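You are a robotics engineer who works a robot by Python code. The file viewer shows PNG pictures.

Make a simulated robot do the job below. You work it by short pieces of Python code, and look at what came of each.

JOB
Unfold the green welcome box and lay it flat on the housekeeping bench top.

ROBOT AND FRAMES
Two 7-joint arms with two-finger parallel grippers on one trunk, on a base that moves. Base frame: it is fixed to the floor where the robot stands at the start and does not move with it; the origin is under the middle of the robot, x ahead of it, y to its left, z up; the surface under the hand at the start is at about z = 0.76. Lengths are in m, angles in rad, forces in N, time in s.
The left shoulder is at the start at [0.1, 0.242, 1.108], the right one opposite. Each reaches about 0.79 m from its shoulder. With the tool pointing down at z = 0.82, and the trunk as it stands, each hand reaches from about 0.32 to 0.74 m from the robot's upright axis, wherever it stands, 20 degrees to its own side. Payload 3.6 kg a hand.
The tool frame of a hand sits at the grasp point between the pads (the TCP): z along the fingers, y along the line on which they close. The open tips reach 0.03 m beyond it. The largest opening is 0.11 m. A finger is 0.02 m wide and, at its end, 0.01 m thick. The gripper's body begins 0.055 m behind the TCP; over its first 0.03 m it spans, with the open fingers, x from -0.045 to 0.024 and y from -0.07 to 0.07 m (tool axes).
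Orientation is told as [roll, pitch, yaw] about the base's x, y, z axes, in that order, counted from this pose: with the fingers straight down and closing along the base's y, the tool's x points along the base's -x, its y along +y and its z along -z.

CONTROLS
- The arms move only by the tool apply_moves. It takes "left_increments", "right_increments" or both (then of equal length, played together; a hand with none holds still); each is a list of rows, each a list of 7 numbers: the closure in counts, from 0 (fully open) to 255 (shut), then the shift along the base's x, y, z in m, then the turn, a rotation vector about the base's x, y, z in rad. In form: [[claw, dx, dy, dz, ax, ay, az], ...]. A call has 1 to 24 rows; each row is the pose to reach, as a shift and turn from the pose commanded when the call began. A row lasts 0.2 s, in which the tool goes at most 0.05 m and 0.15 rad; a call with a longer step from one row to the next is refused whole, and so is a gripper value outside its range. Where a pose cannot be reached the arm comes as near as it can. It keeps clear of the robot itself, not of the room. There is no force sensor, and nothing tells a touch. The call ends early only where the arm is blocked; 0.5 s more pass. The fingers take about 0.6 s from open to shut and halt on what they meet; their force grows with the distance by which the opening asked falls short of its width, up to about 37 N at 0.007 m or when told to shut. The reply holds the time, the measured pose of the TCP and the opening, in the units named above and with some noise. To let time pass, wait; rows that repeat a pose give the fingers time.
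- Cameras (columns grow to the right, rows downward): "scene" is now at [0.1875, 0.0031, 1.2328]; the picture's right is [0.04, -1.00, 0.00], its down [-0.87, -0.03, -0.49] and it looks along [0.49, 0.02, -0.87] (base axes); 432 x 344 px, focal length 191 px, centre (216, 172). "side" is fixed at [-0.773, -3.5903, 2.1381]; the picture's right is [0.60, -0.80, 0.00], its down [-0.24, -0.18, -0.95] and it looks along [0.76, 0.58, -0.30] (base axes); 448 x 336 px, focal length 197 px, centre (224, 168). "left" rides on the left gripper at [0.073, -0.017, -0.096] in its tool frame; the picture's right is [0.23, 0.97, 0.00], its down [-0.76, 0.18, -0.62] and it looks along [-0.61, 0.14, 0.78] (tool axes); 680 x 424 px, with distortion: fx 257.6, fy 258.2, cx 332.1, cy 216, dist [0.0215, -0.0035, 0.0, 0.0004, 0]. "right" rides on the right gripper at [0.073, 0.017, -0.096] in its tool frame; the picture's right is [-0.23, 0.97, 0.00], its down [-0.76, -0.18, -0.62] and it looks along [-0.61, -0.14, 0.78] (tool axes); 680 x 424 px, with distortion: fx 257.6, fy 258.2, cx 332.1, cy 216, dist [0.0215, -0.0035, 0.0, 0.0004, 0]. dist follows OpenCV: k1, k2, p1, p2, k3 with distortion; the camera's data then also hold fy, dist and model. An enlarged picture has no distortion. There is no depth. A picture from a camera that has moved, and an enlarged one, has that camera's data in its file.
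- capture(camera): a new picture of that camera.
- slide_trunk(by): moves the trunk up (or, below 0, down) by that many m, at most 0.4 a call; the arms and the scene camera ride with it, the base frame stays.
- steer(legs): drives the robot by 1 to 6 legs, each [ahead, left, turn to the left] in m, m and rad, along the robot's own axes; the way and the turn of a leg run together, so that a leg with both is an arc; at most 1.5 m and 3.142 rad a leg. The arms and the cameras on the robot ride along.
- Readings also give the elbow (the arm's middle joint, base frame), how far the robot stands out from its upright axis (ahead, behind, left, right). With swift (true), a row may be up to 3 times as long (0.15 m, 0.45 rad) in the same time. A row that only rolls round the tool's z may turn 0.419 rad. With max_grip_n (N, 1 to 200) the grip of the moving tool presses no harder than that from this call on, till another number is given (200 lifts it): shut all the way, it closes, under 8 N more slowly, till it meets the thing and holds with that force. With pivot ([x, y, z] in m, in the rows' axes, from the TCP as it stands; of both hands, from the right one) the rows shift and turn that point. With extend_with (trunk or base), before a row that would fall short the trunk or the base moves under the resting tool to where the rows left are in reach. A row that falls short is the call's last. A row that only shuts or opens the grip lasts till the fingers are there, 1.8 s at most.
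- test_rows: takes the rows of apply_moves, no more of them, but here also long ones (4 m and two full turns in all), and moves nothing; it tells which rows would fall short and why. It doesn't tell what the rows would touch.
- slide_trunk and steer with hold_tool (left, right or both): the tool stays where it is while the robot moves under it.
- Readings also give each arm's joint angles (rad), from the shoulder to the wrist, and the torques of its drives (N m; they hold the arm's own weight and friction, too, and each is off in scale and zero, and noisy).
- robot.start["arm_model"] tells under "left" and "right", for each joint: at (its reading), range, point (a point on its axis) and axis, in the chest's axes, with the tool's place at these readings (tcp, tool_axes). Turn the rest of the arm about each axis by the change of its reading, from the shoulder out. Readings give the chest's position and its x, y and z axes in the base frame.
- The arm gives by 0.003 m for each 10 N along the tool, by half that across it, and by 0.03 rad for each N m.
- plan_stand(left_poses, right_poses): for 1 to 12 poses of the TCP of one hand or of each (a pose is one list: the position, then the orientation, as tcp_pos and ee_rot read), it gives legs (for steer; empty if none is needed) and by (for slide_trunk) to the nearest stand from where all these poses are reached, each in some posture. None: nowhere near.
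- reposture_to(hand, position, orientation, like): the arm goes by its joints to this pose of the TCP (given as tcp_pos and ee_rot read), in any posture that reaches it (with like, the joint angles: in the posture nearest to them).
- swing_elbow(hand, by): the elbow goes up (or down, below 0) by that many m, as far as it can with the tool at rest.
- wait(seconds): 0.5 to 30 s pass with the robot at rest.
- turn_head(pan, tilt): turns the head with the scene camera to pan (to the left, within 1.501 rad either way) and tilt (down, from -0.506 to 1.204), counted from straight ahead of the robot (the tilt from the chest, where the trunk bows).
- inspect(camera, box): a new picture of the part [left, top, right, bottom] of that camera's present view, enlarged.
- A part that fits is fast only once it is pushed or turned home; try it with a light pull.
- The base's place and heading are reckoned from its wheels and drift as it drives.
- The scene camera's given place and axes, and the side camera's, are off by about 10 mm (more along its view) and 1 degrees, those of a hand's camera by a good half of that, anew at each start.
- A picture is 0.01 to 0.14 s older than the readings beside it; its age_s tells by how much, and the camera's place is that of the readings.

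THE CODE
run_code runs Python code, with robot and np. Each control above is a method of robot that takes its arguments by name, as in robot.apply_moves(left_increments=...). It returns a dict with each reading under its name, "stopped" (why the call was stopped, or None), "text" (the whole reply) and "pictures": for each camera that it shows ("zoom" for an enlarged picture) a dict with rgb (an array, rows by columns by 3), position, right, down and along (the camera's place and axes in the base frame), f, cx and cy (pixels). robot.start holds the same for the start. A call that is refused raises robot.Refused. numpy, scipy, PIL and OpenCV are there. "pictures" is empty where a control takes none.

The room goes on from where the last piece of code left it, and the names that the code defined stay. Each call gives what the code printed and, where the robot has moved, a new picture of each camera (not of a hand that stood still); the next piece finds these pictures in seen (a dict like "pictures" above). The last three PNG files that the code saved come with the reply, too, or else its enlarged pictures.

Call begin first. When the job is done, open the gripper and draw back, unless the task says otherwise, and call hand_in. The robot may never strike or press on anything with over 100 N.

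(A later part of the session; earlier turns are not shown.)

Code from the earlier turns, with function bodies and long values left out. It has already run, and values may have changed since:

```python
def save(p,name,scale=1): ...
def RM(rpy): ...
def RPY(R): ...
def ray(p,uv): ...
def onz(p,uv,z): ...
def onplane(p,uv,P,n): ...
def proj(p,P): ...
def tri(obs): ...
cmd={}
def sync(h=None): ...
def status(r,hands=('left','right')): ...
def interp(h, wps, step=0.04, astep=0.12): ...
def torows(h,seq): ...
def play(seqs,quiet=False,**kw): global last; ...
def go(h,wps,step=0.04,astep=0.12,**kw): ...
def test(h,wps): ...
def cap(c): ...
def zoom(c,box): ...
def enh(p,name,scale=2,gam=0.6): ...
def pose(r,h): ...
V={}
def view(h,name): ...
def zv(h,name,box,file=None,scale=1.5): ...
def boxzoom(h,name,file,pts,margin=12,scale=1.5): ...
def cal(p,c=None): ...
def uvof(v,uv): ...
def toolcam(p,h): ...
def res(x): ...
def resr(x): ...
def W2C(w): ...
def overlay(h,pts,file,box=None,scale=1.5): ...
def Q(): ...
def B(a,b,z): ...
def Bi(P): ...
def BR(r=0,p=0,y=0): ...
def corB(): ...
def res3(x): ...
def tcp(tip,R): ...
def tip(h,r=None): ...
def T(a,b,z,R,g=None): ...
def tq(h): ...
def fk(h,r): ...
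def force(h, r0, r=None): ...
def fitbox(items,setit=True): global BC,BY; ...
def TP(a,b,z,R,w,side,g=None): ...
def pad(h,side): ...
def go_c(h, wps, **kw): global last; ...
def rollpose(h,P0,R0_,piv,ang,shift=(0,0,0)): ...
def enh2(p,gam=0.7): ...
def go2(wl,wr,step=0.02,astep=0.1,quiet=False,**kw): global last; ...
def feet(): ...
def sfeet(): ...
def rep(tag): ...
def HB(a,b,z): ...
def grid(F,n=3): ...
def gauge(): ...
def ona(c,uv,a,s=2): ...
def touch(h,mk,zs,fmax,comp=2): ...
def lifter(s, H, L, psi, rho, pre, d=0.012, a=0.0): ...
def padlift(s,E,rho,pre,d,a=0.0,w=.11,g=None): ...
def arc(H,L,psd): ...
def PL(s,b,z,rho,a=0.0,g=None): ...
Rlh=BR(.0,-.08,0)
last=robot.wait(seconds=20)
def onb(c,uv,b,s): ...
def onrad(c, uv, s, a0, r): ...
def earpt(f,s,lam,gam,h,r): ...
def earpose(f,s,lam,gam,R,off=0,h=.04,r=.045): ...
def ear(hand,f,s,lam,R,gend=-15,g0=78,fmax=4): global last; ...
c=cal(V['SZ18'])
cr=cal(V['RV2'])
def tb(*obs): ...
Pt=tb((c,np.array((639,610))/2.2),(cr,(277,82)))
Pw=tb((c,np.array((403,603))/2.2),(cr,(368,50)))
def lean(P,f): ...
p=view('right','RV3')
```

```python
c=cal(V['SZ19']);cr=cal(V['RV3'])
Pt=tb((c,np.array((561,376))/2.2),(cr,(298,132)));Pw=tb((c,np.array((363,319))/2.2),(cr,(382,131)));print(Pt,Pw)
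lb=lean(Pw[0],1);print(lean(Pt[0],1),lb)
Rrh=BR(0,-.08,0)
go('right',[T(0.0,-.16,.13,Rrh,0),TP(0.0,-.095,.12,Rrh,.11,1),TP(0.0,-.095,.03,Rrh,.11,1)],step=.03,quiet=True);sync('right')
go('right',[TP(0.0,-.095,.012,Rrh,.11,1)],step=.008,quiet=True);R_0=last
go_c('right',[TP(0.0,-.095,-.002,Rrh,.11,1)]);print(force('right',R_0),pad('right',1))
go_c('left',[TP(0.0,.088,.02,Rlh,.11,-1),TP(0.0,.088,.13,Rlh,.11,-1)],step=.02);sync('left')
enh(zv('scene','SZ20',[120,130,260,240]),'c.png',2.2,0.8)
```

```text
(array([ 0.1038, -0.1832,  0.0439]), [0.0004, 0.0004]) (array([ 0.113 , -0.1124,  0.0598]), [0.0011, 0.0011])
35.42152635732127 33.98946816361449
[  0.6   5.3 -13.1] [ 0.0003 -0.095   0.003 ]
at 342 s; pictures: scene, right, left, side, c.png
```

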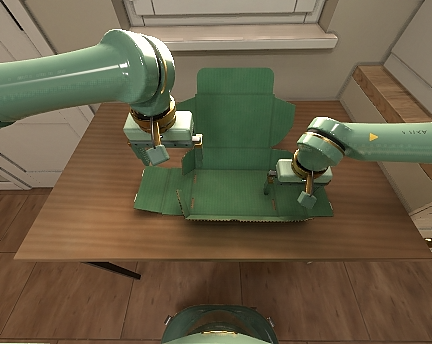

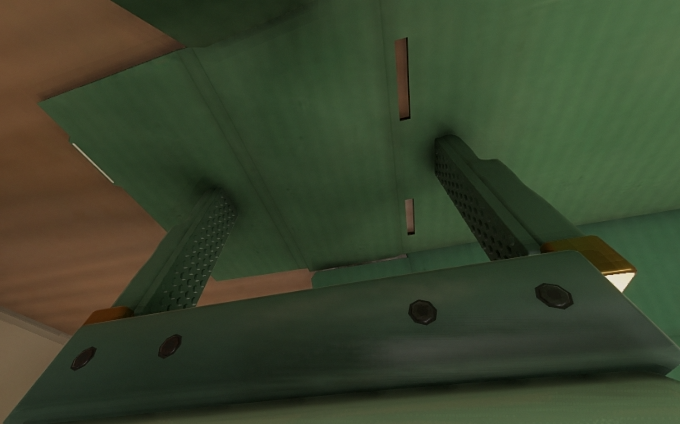

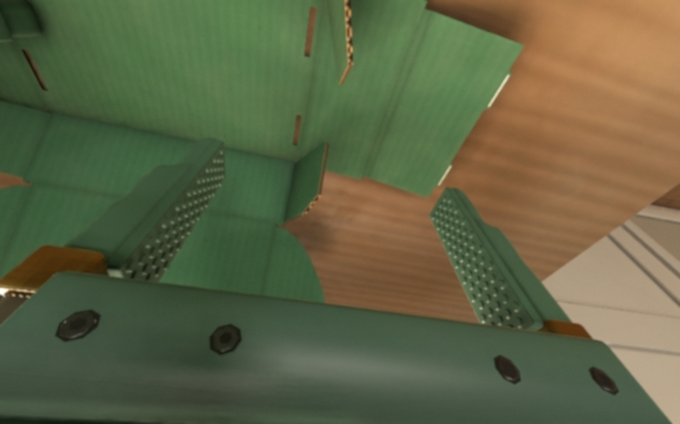

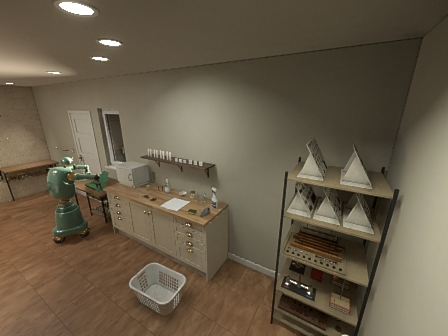

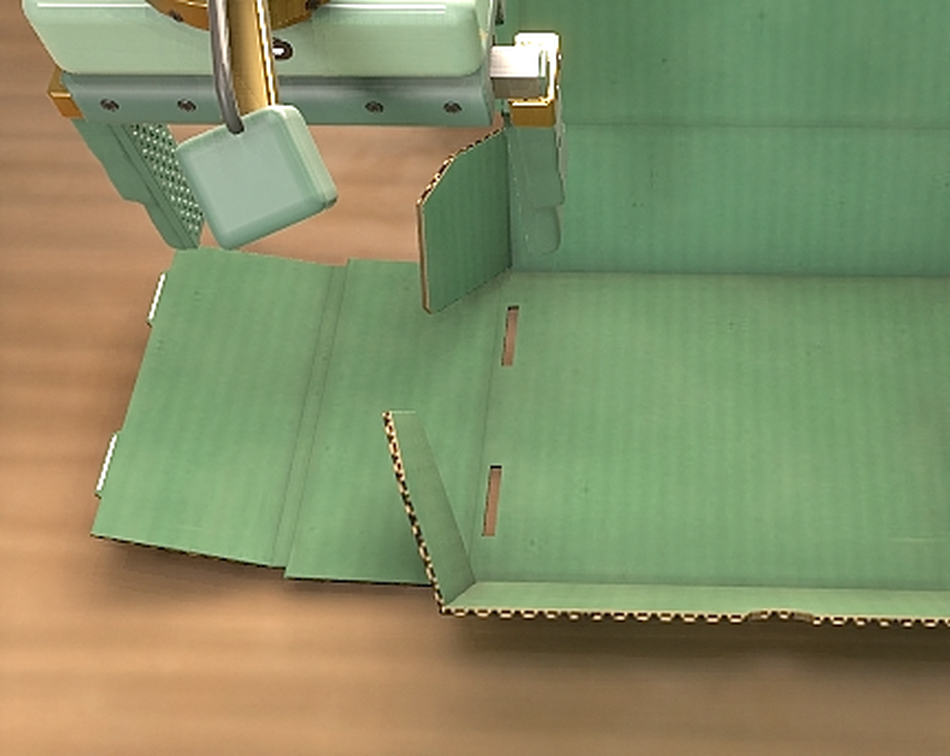

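```python
go('left',[T(0,.12,.14,BR(),255)],quiet=True)
ear('left',-1,1,31,BR(),gend=-15,fmax=4.5)
p=view('left','LV1');save(p,'a.png',1.5)
enh(zv('scene','SZ21',[120,160,230,240]),'b.png',2.2,0.8)
```

```text
3.0 [-0.0837  0.1608  0.0436] [-0.7  0.3 -0.3]
0.0 [-0.0858  0.1593  0.0421] [-0.6  0.1  0.1]
-3.0 [-0.0883  0.1597  0.0404] [-0.1  0.  -0.6]
-6.0 [-0.0907  0.1603  0.0388] [-0.6  0.1 -0.2]
-9.0 [-0.0909  0.161   0.039 ] [-1.   0.2 -0.9]
-12.0 [-0.0929  0.1613  0.0366] [-1.1  0.2 -1.4]
-15.0 [-0.0943  0.1619  0.0363] [-1.4  0.4 -1.7]
at 354 s; pictures: scene, left, side, a.png, b.png
```

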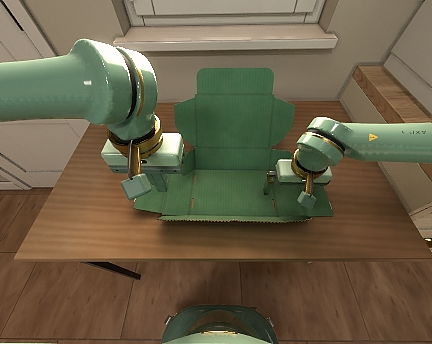

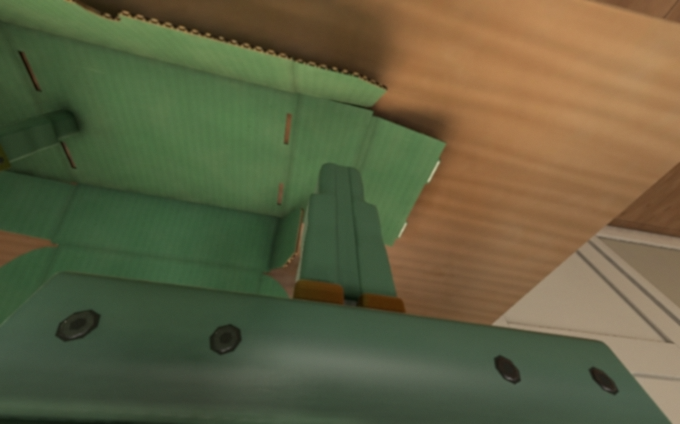

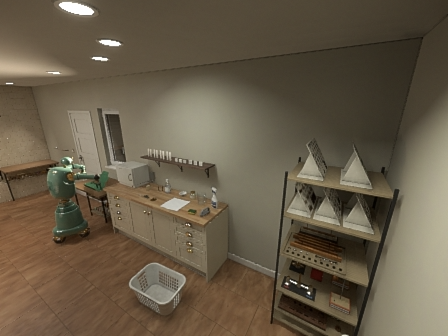

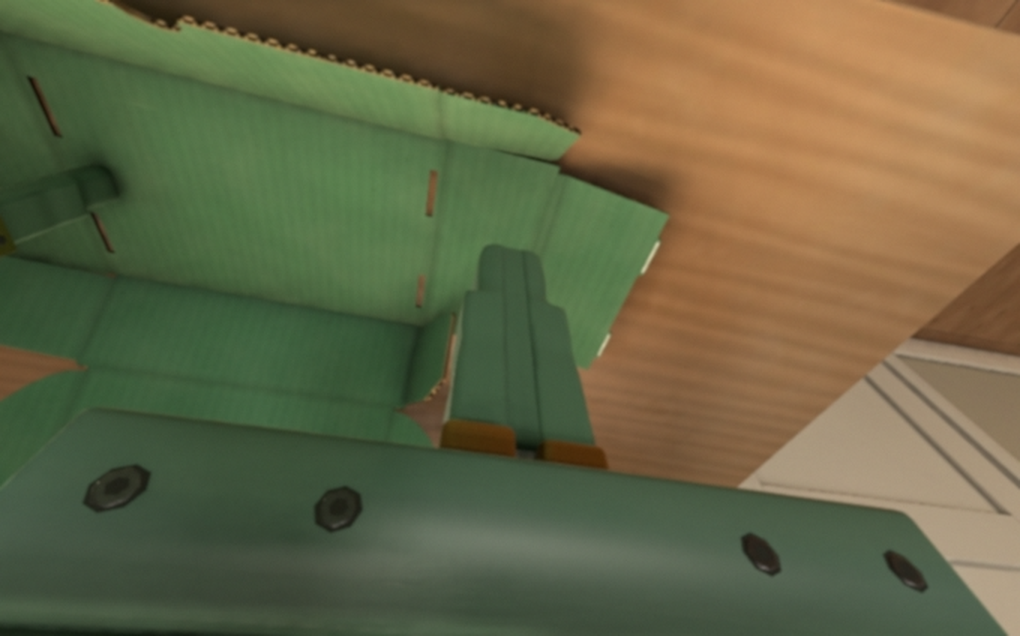

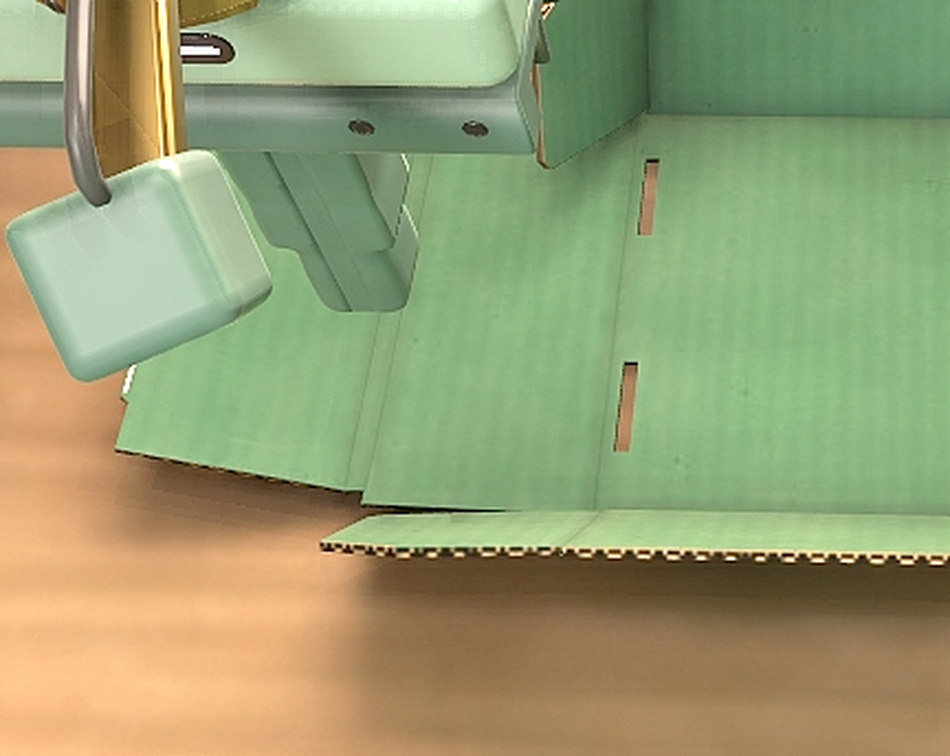

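```python
ear('left',1,1,35,BR(0,-.3,0),gend=-15,fmax=4.5)
p=view('left','LV2');save(p,'a.png',1.5)
enh(zv('scene','SZ22',[120,110,230,200]),'b.png',2.2,0.8)
```

```text
3.0 [0.089  0.1584 0.0408] [ 0.6 -0.5 -1.3]
0.0 [0.0906 0.159  0.0385] [ 0.3 -0.7 -1.4]
-3.0 [0.0941 0.1599 0.0373] [ 0.4 -0.8 -1. ]
-6.0 [0.0951 0.1605 0.0378] [ 0.7 -0.3 -1.2]
-9.0 [0.0952 0.1609 0.038 ] [ 0.1 -0.5 -0.3]
-12.0 [0.0982 0.1624 0.0357] [ 0.9 -0.6 -2.3]
-15.0 [0.0986 0.1601 0.0351] [ 1.3 -0.6 -2.9]
at 366 s; pictures: scene, left, side, a.png, b.png
```

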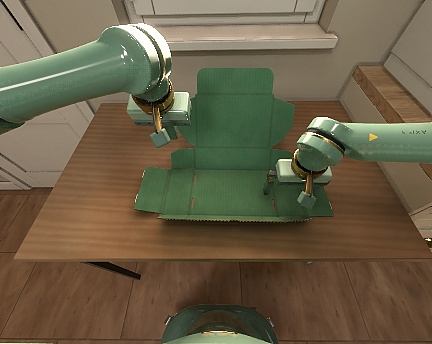

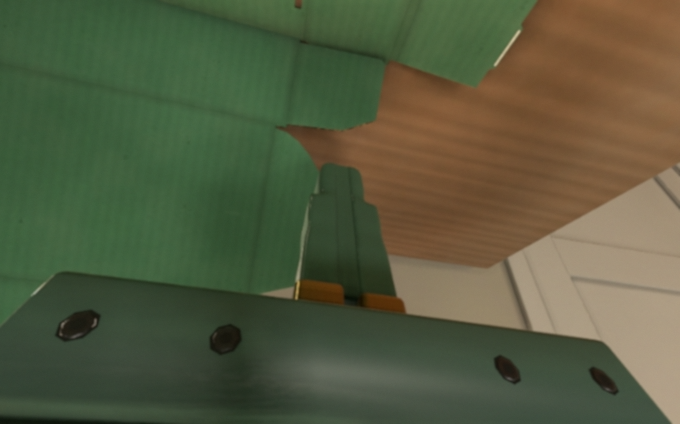

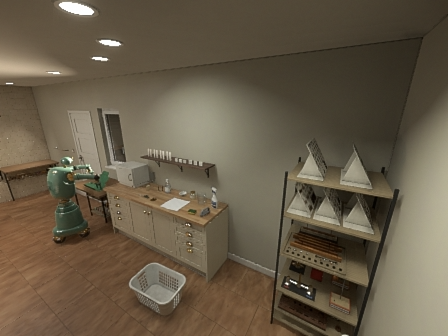

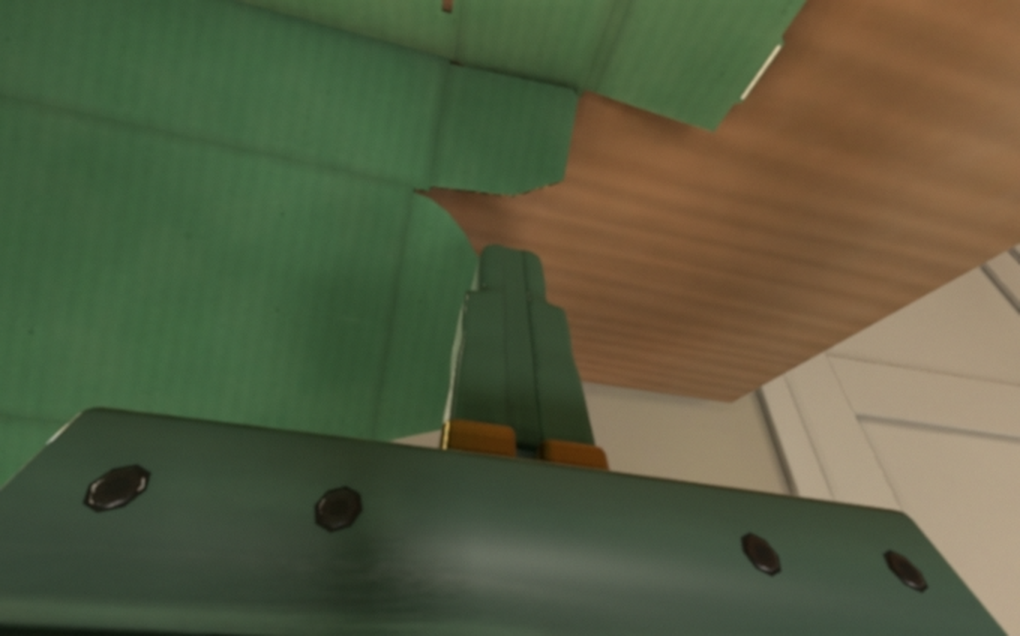

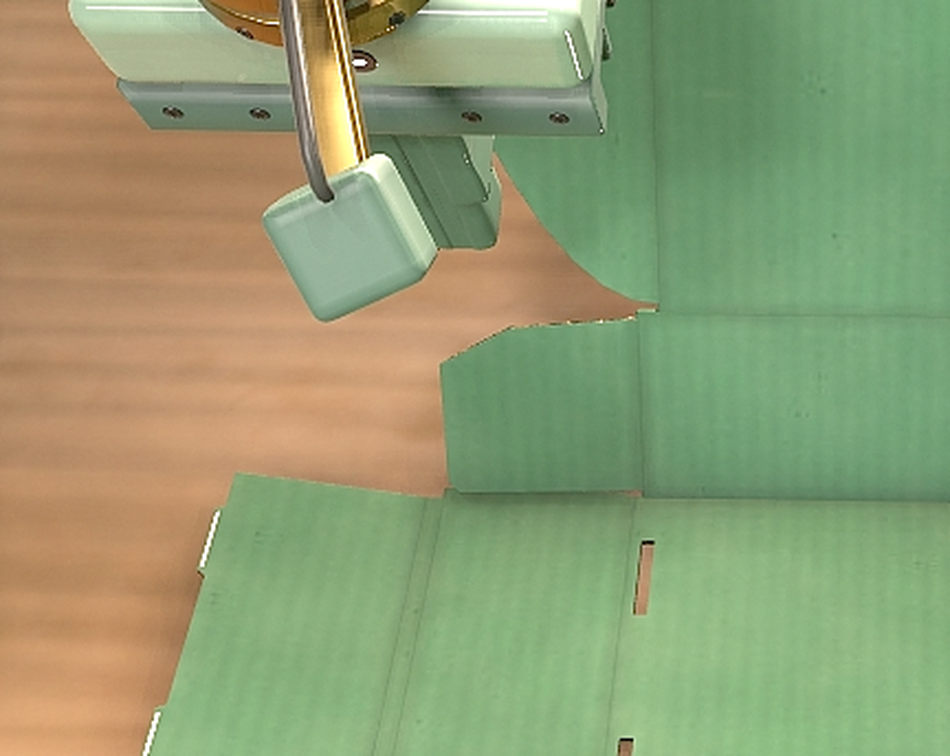

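```python
for sv,lv,t1,t2,w1,w2,f in [('SZ22','LV2',(440,364),(565,181),(637,311),(428,187),1),('SZ21','LV1',(321,547),(580,131),(563,551),(441,90),-1)]:
    c=cal(V[sv]);cl=cal(V[lv])
    Pt=tb((c,np.array(t1)/2.2),(cl,np.array(t2)/1.5));Pw=tb((c,np.array(w1)/2.2),(cl,np.array(w2)/1.5));print(Pt,Pw,lean(Pt[0],f),lean(Pw[0],f))
def wallpose(f,b,lam,R,off=0,h=.048):
    l=np.radians(lam);w=np.array([f*np.sin(l),0,np.cos(l)]);m=np.array([-f*np.cos(l),0,np.sin(l)]);Rb=Q().T@R
    sup=.0095*abs(m@Rb[:,0])+.0095*abs(m@Rb[:,1])
    return T(*(np.array([f*.074,b,.0012])+h*w+(sup+.0013+off)*m),R)
Rb=BR(0,-.25,0)
go('left',[T(.06,.06,.13,Rb),wallpose(1,.06,30,Rb,.006)],step=.03,quiet=True);sync('left');L0=last
go_c('left',[wallpose(1,.06,l,Rb) for l in range(36,80,4)],step=.006);print(force('left',L0),force('right',R_0))
```

```text
(array([0.1029, 0.186 , 0.0426]), [0.0009, 0.0009]) (array([0.1124, 0.1141, 0.0603]), [0.0008, 0.0008]) 35.51385123841371 33.37474302857795
(array([-0.104 ,  0.183 ,  0.0451]), [0.0002, 0.0002]) (array([-0.108 ,  0.1146,  0.0566]), [0.0, 0.0]) 34.81239631102715 31.948856032459847
[-1.1 -0.2 -0.5] [  0.5   0.9 -10.7]
at 371 s; pictures: scene, left, side
```

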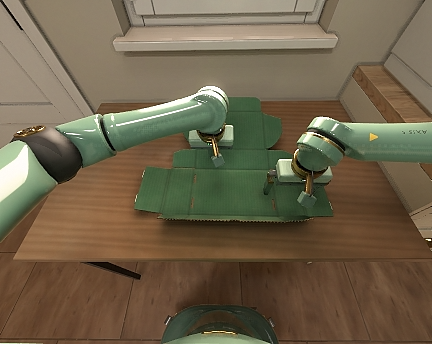

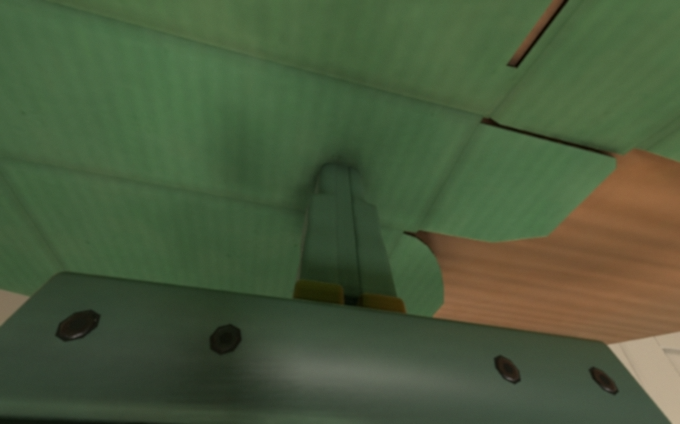

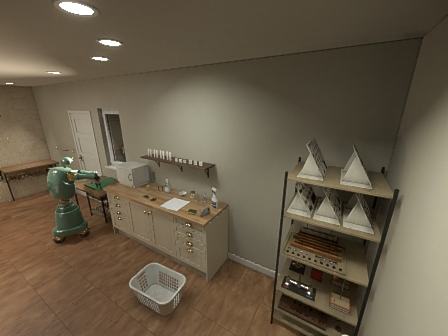

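```python
go_c('left',[wallpose(1,.06,l,Rb) for l in (80,84,88)]+[T(.122,.06,.001,Rb)],step=.004);print(force('left',L0),Bi(tip('left')))
last=robot.wait(seconds=15)
Rf=BR()
go_c('left',[T(.12,.06,.05,Rb)],step=.02);sync('left')
go('left',[T(0,.06,.09,Rf),wallpose(-1,.06,25,Rf,.008)],step=.03,quiet=True);sync('left');L0=last
go_c('left',[wallpose(-1,.06,l,Rf) for l in range(32,89,4)],step=.006);print(force('left',L0),force('right',R_0))
go_c('left',[T(-.122,.06,-.0005,Rf)],step=.003);print(force('left',L0),Bi(tip('left')))
last=robot.wait(seconds=25)
go_c('left',[T(-.115,.06,.04,Rf)],step=.015);sync('left')
go('left',[T(-.06,.25,.17,BR(-.3,0,0),0)],quiet=True)
go_c('right',[TP(0.0,-.095,.05,Rrh,.11,1)],step=.015);sync('right')
go('right',[T(-.06,-.25,.2,BR(.3,0,0),0)],quiet=True)
enh(zv('scene','SZ23',[120,85,350,250]),'b.png',2.8,0.8)
```

```text
[ 0.6 -0.9 -9.8] [0.1235 0.0608 0.0052]
[-0.1 -0.3 -4.4] [  0.4   0.5 -10.4]
[  0.4  -1.9 -11.7] [-0.123   0.0606  0.0016]
at 425 s; pictures: scene, right, left, side, b.png
```

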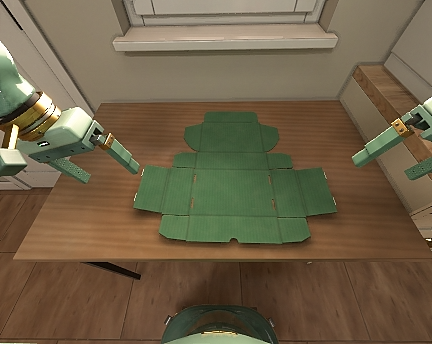

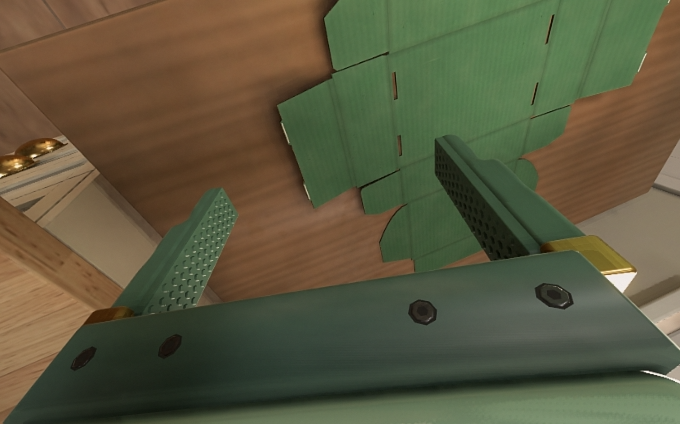

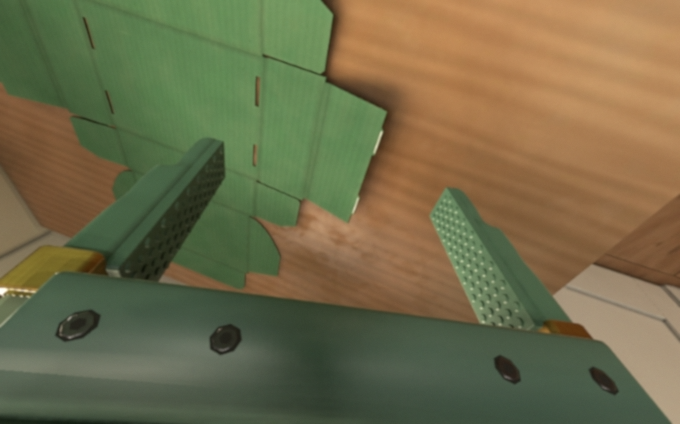

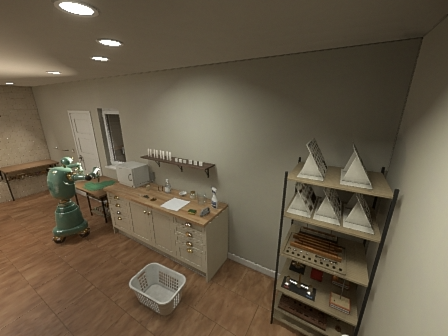

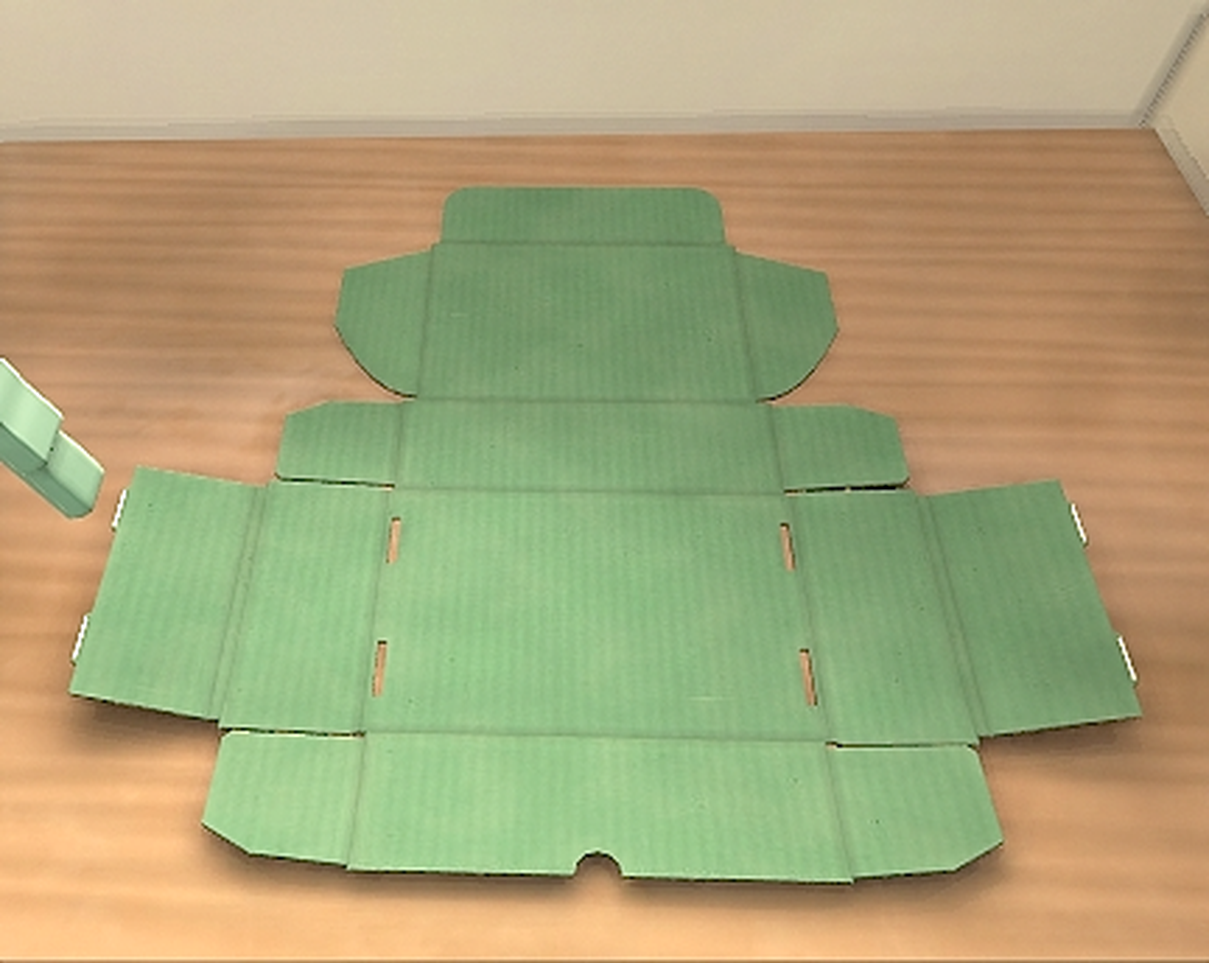

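```python
c=cal(V['SZ23']);cl=cal(view('left','LV3'));cr=cal(view('right','RV4'))
for n,s_,cc,uv in [('Lpanel f',(69,692),cl,(388,111)),('Lpanel b',(136,466),cl,(349,221)),('Rpanel f',(1142,715),cr,(278,103)),('Rpanel b',(1060,480),cr,(316,208)),('earFL',(202,823),cl,(333,13)),('earFR',(1003,842),cr,(325,20)),('dustL',(344,269),cl,(279,275)),('dustR',(826,272),cr,(381,262)),('earBL',(285,415),cl,(295,226)),('earBR',(897,418),cr,(366,214)),('wallL f',(219,728),cl,(327,80)),('wallR f',(977,744),cr,(331,73)),('lidL',(432,245),cl,(246,286))]:
    print(n,tb((c,np.array(s_)/2.8),(cc,uv)))
for uv in [(600,187),(600,135),(600,880),(600,961)]: print(Bi(onz(c,np.array(uv)/2.8,.762)))
```

```text
Lpanel f (array([-0.0667,  0.2574,  0.0263]), [0.0007, 0.0007])
Lpanel b (array([0.0704, 0.2572, 0.0259]), [0.0015, 0.0015])
Rpanel f (array([-0.0693, -0.2514,  0.0333]), [0.0002, 0.0002])
Rpanel b (array([ 0.0648, -0.2509,  0.0363]), [0.0004, 0.0004])
earFL (array([-0.1238,  0.1845,  0.0117]), [0.0005, 0.0005])
earFR (array([-0.1224, -0.1808,  0.0139]), [0.0016, 0.0016])
dustL (array([ 0.2686,  0.1671, -0.0046]), [0.0015, 0.0015])
dustR (array([ 0.2648, -0.1654, -0.0005]), [0.0021, 0.0021])
earBL (array([0.1254, 0.1844, 0.009 ]), [0.0001, 0.0001])
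earBR (array([ 0.1218, -0.1805,  0.018 ]), [0.0001, 0.0001])
wallL f (array([-0.0722,  0.1883,  0.0021]), [0.0007, 0.0007])
wallR f (array([-0.0749, -0.1838,  0.0074]), [0.0, 0.0])
lidL (array([0.2955, 0.1109, 0.0107]), [0.0117, 0.0117])
[ 0.3547 -0.0133  0.002 ]
[ 0.418 -0.015  0.002]
[-0.1418  0.0002  0.002 ]
[-0.1761  0.0011  0.002 ]
at 425 s; pictures: none, as the robot has not moved
```

```python
fitbox([('SZ23',2.8,[((-.0755,.186,.005),(219,728)),((.0755,.186,.005),(268,483)),((-.0755,-.186,.007),(977,744)),((.0755,-.186,.007),(916,490))])],setit=False)
Rrh=BR(0,-.05,0)
go('right',[TP(0.0,.045,.08,Rrh,.11,1),TP(0.0,.045,.02,Rrh,.11,1)],step=.04,quiet=True);sync('right')
go('right',[TP(0.0,.045,.009,Rrh,.11,1)],step=.008,quiet=True);R_0=last
go_c('right',[TP(0.0,.045,-.002,Rrh,.11,1)]);print(force('right',R_0),pad('right',1))
def scoop(s,b,z,eps,w=.035,g=None):
    # (b,z): tip edge of the lower (outer) pad; eps: elevation of the fingers
    return TP(0,s*b,z,BR(-s*np.radians(90-eps),0,0),w,s,g)
t=test('left',[scoop(1,.28,.05,45),scoop(1,.25,.01,45),scoop(1,.205,.07,58),scoop(1,.18,.095,38)])
go('left',[scoop(1,.29,.07,45,g=W2C(.035)),scoop(1,.275,.025,45)],step=.03);sync('left')
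go('left',[scoop(1,.264,.0115,45),scoop(1,.248,.0105,45)],step=.006);print(pad('left',1));L0=last
enh(zoom('scene',[80,130,200,230]),'b.png',2.2,0.8)
```

```text
box [0.4366 0.2078 0.0801] [ 0.  -0.1  0.2 -0.   0.2 -0.1 -0.5  0.4]
[  0.7   2.2 -10.5] [0.0008 0.046  0.0019]
every row is in reach
t=431.3 stopped=None
 left pos [0.4097 0.489  0.8168] rpy [-0.79   0.     0.082] w 0.0350 err [-0.0025 -0.0009 -0.0025]
t=433.0 stopped=None
 left pos [0.415  0.4629 0.8067] rpy [-0.777  0.002  0.082] w 0.0350 err [ 0.0006 -0.0001  0.0019]
[0.0005 0.2482 0.0123]
at 433 s; pictures: scene, right, left, side, b.png
```

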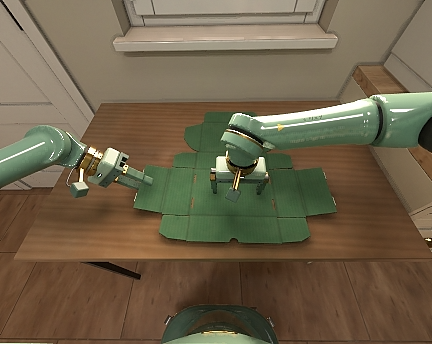

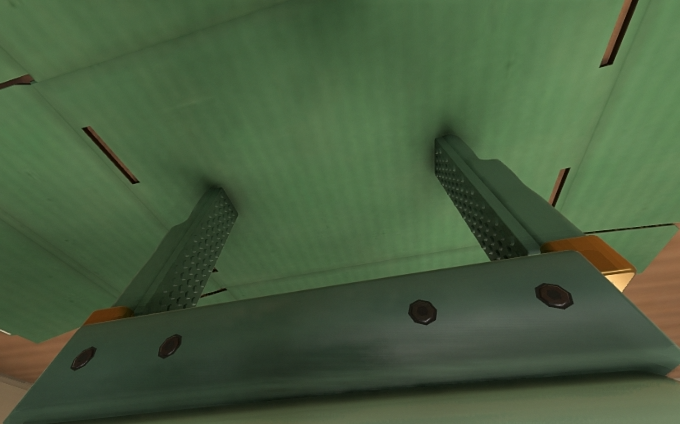

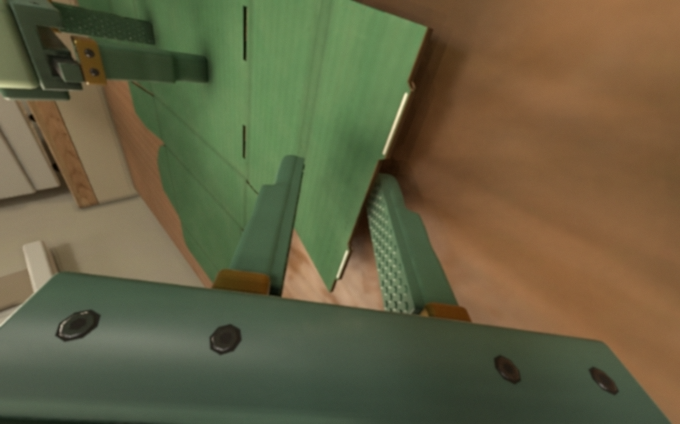

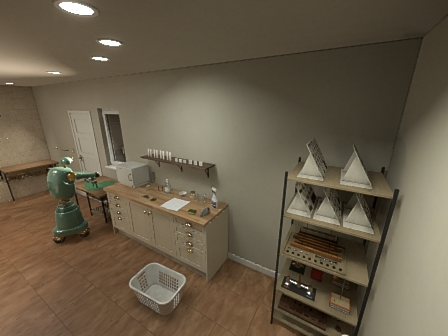

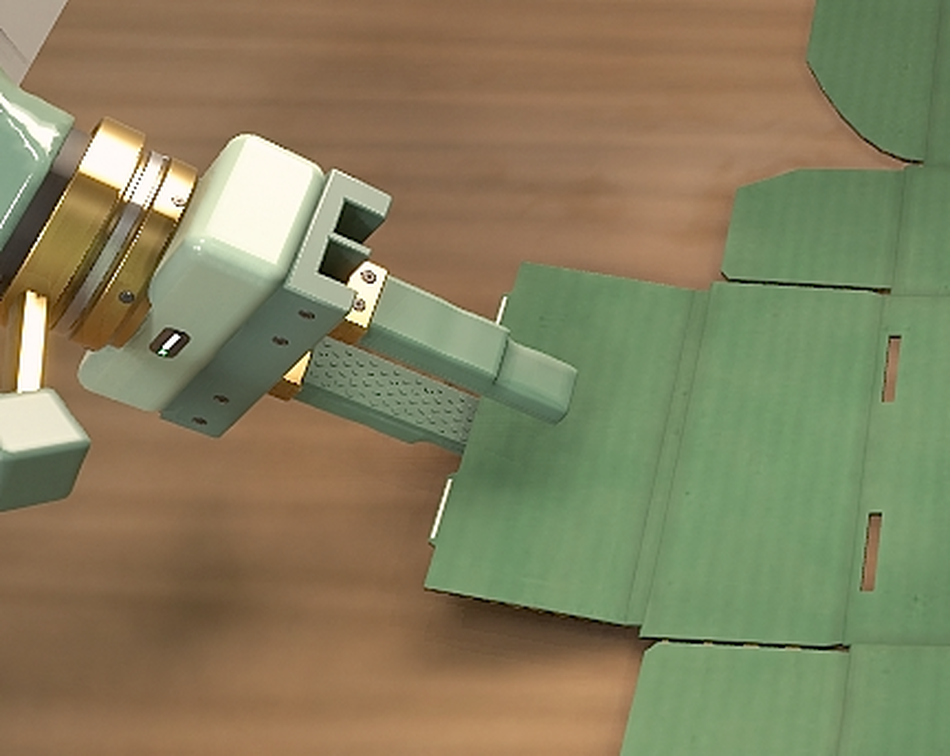

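```python
BC=np.array([0.436,0.207,.76])
O_=np.array([.1155,.002]);LW=.0765
def chain(thw,thp,off=0,ten=0,d=.04):
    a,b=np.radians([thw,thp]);H=O_+(LW+ten)*np.array([np.cos(a),np.sin(a)])
    return H+d*np.array([np.cos(b),np.sin(b)])+off*np.array([-np.sin(b),np.cos(b)])
q=chain(28,57,-.0015)
go_c('left',[scoop(1,.241,.022,45),scoop(1,.233,.037,46),scoop(1,.223,.051,49),scoop(1,.212,.064,53),scoop(1,*q,57)],step=.008)
print(force('left',L0),force('right',R_0));save(cap('left'),'a.png',1.2)
for w in (.026,.018,.011): go_c('left',[scoop(1,*q,57,w,W2C(w))],step=.01)
def grippose(s,thw,thp,ten=0,g=None):
    q=chain(thw,thp,0,ten);return T(0,s*q[0],q[1],BR(-s*np.radians(90-thp),0,0),g)
go_c('left',[grippose(1,28,57)]);go_c('left',[(None,None,255)],max_grip_n=12);last=robot.wait(seconds=.5)
print(last['left_grip_width'],force('left',L0),force('right',R_0))
enh(zoom('scene',[80,110,220,230]),'b.png',2.2,0.8)
```

```text
[ 1.5 -0.7 -0.8] [  1.6   2.3 -10.5]
0.0022 [ 1.1 -4.1 -1.7] [  1.    3.3 -11.2]
at 440 s; pictures: scene, left, side, a.png, b.png
```

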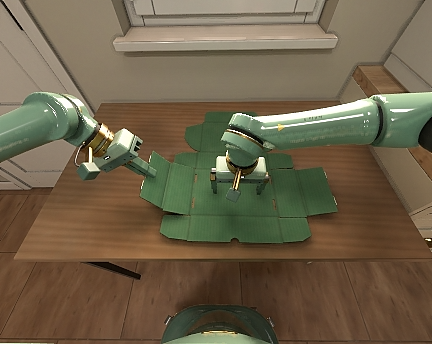

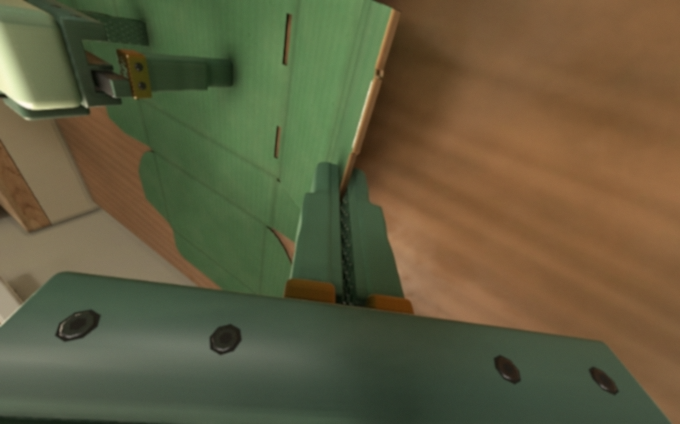

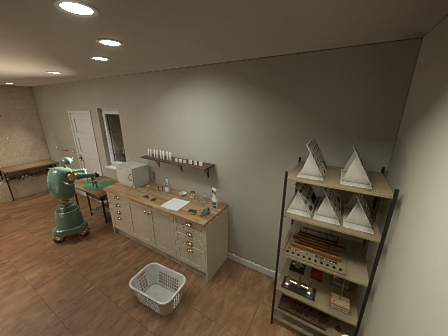

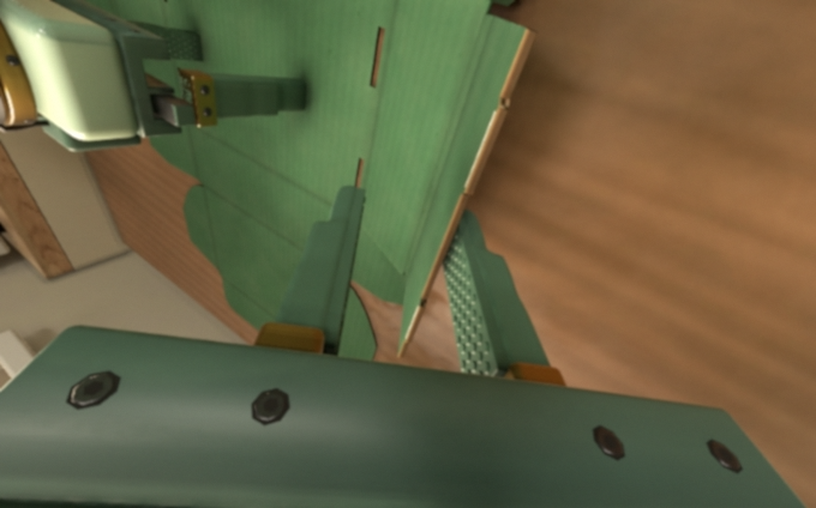

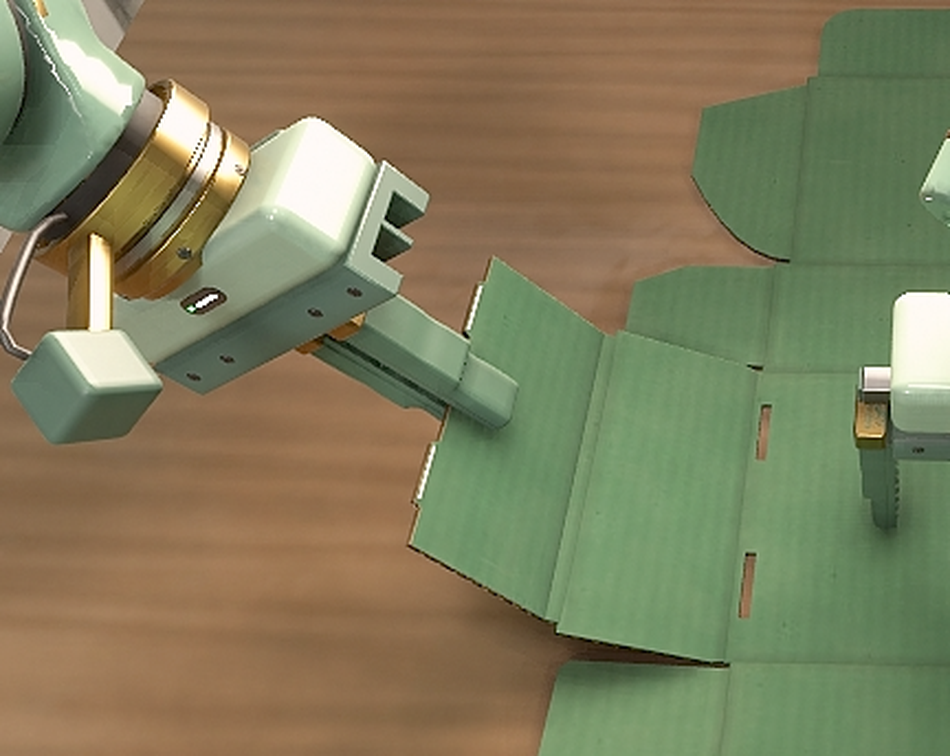

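```python
L0=last
for thw,thp in [(36,53),(44,49),(50,45),(56,41),(61,37)]:
    go_c('left',[grippose(1,thw,thp,.001)],step=.005,astep=.04);print(thw,thp,force('left',L0),force('right',R_0))
last=robot.wait(seconds=1)
enh(zv('scene','SZ24',[90,130,220,235]),'b.png',2.4,0.8)
```

```text
36 53 [0.1 2.2 2. ] [  1.1   2.4 -10.6]
44 49 [0.9 1.1 0.9] [  0.9   3.6 -11.4]
50 45 [-0.5  1.2  0.7] [  0.8   3.3 -11.1]
56 41 [-1.2  2.4  1.7] [  1.    3.  -11.1]
61 37 [-2.5  1.3  0.8] [  1.8   3.4 -11.2]
at 445 s; pictures: scene, left, side, b.png
```

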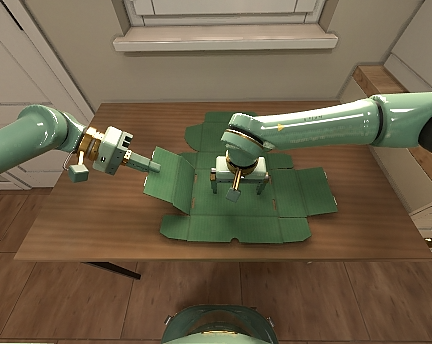

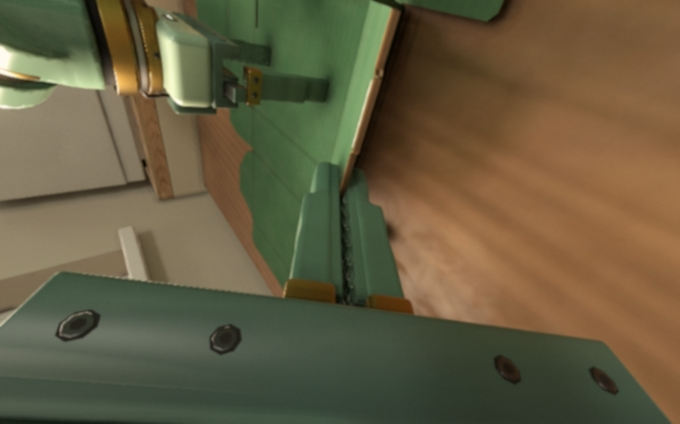

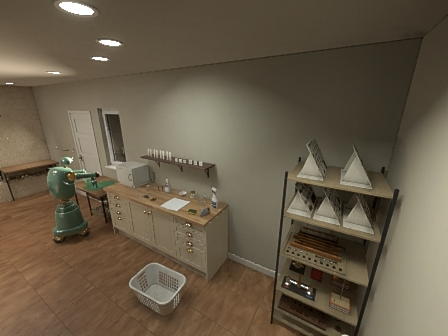

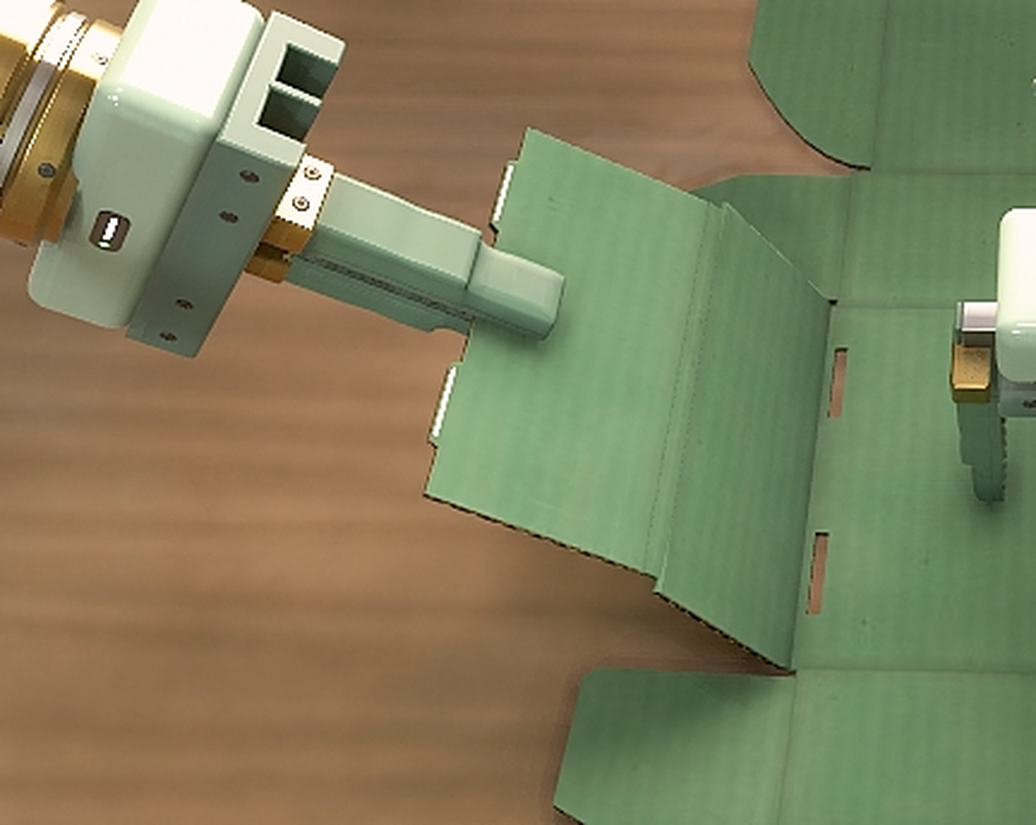

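```python
def finish(h,s):
    global last
    for thw,thp in [(52,39),(42,38),(34,34)]: go_c(h,[grippose(s,thw,thp,.0005)],step=.006,astep=.04)
    go_c(h,[(None,None,W2C(.03))],max_grip_n=200)
    P,R=cmd[h];go_c(h,[(P-.05*R[:,2],R)],step=.015);sync(h)
    last=robot.wait(seconds=.5)
    Rp=BR(-s*.25,0,0)
    go(h,[T(0,s*.22,.135,Rp,255),T(0,s*.175,.085,Rp)],step=.03,quiet=True);sync(h)
    go_c(h,[T(0,s*.182,.05,Rp),T(0,s*.195,.025,Rp),T(0,s*.203,.012,Rp)],step=.007);r0=last
    go_c(h,[T(0,s*.204,.0005,Rp)],step=.004);print(force(h,r0),Bi(tip(h)))
    last=robot.wait(seconds=25)
    go_c(h,[T(0,s*.204,.04,Rp)],step=.012);sync(h)
    go(h,[T(-.04,s*.27,.13,BR(-s*.4,0,0),0)],quiet=True)
finish('left',1)
cl=cal(view('left','LV4'));save(V['LV4'],'a.png',1.5)
enh(zv('scene','SZ25',[110,140,220,250]),'b.png',2.4,0.8)
```

```text
[-2.5 -0.7 -5.4] [-0.0009  0.2035  0.0033]
at 484 s; pictures: scene, left, side, a.png, b.png
```

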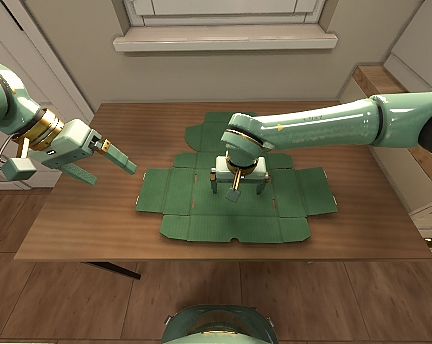

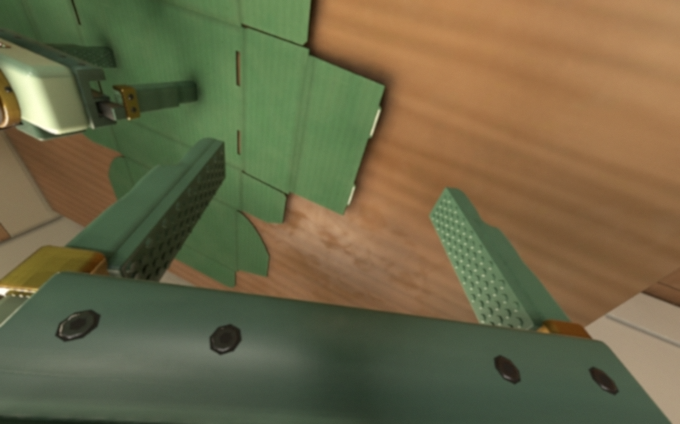

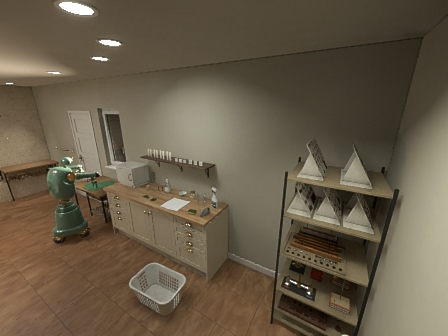

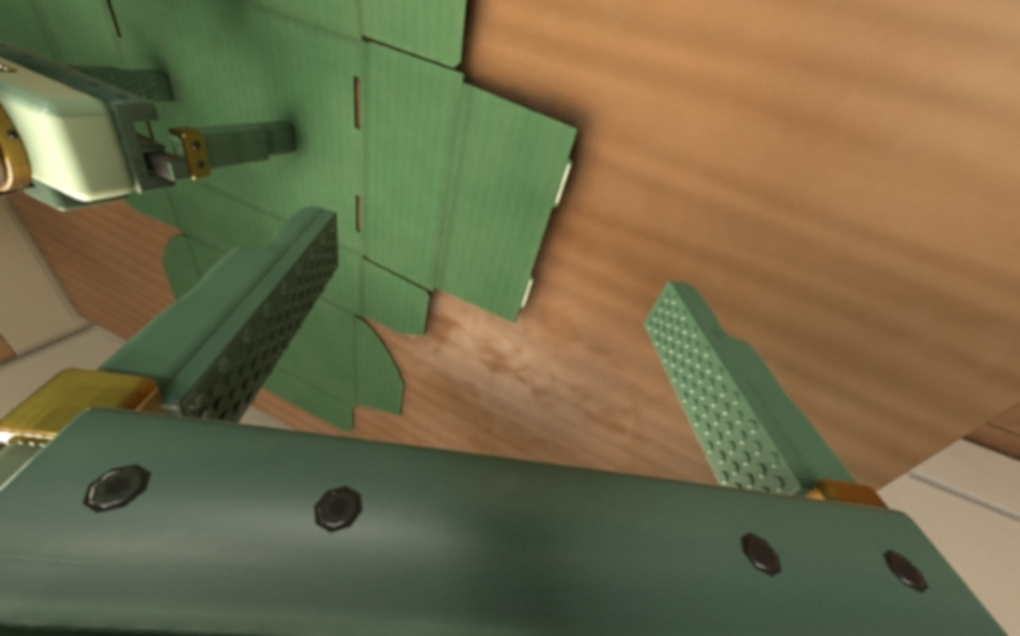

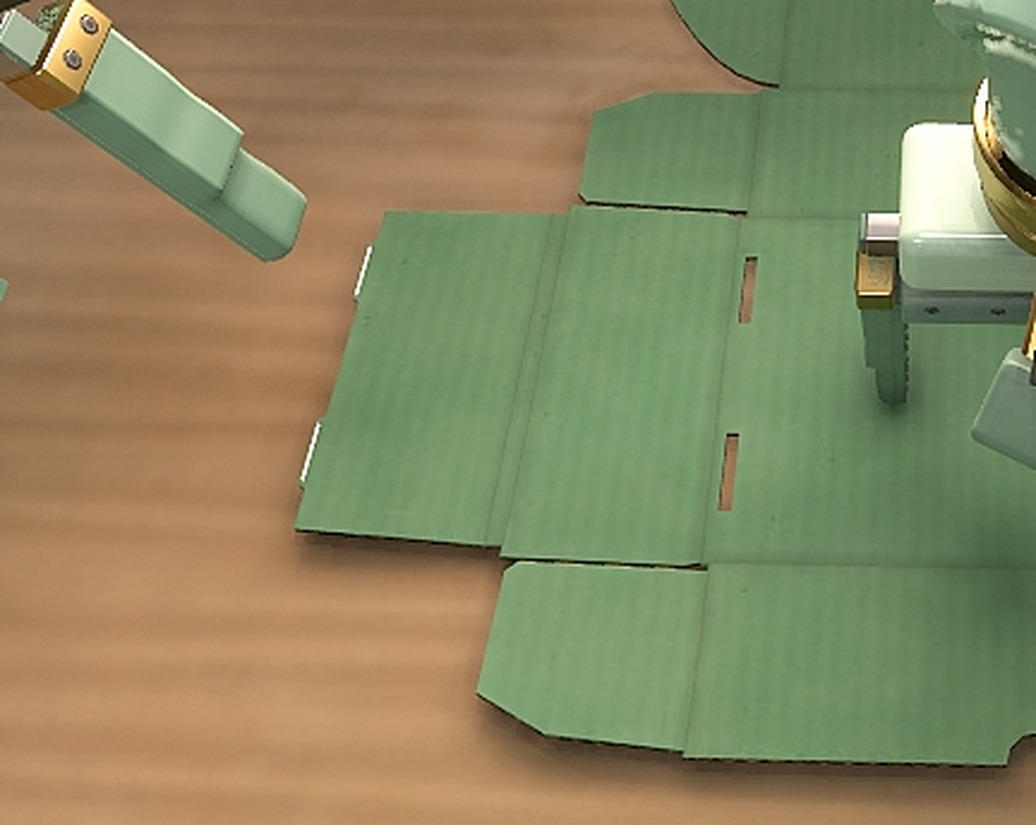

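```python
c=cal(V['SZ25'])
for n,s_,uv in [('Lpanel f',(295,529),(577,129)),('Lpanel b',(385,211),(515,322)),('wall f',(500,556),(464,73))]: print(n,tb((c,np.array(s_)/2.4),(cl,np.array(uv)/1.5)))
go_c('right',[TP(0.0,.045,.04,Rrh,.11,1)],step=.012);sync('right')
go('right',[T(0,-.1,.1,BR()),T(-.02,-.22,.12,BR(.6,0,0),W2C(.035))],quiet=True)
Rlh=BR(0,-.05,0)
go('left',[TP(0.0,.05,.1,Rlh,.11,-1,0),TP(0.0,-.045,.06,Rlh,.11,-1),TP(0.0,-.045,.02,Rlh,.11,-1)],step=.04,quiet=True);sync('left')
go('left',[TP(0.0,-.045,.009,Rlh,.11,-1)],step=.008,quiet=True);L0=last
go_c('left',[TP(0.0,-.045,-.002,Rlh,.11,-1)]);print(force('left',L0),pad('left',-1))
t=test('right',[scoop(-1,.275,.05,48),scoop(-1,.24,.013,48),scoop(-1,.205,.07,58),grippose(-1,61,35)])
p=cap('scene');p['hand']='scene';c=cal(p)
print('counter top front corner',tb((cal(V['RV4']),(92,168)),(cal(V['RV1']),(58,119))))
```

```text
Lpanel f (array([-0.0682,  0.2577,  0.0096]), [0.0004, 0.0004])
Lpanel b (array([0.0695, 0.2581, 0.0098]), [0.0007, 0.0007])
wall f (array([-0.0755,  0.1848,  0.0061]), [0.0008, 0.0008])
[ -0.5  -2.  -13.4] [ 0.0009 -0.0462  0.0018]
right hand would fall short: row 1, 2, 3, 4 (row 1: joint 7 at its end (1 is at the shoulder); short by 0.058 m and 0.122 rad; another posture of the arm reaches the last pose; with extend_with the robot looks for a place from which the rows are in reach)
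counter top front corner (array([-0.0552, -0.4669, -0.0133]), [0.003, 0.003])
at 491 s; pictures: scene, right, left, side
```

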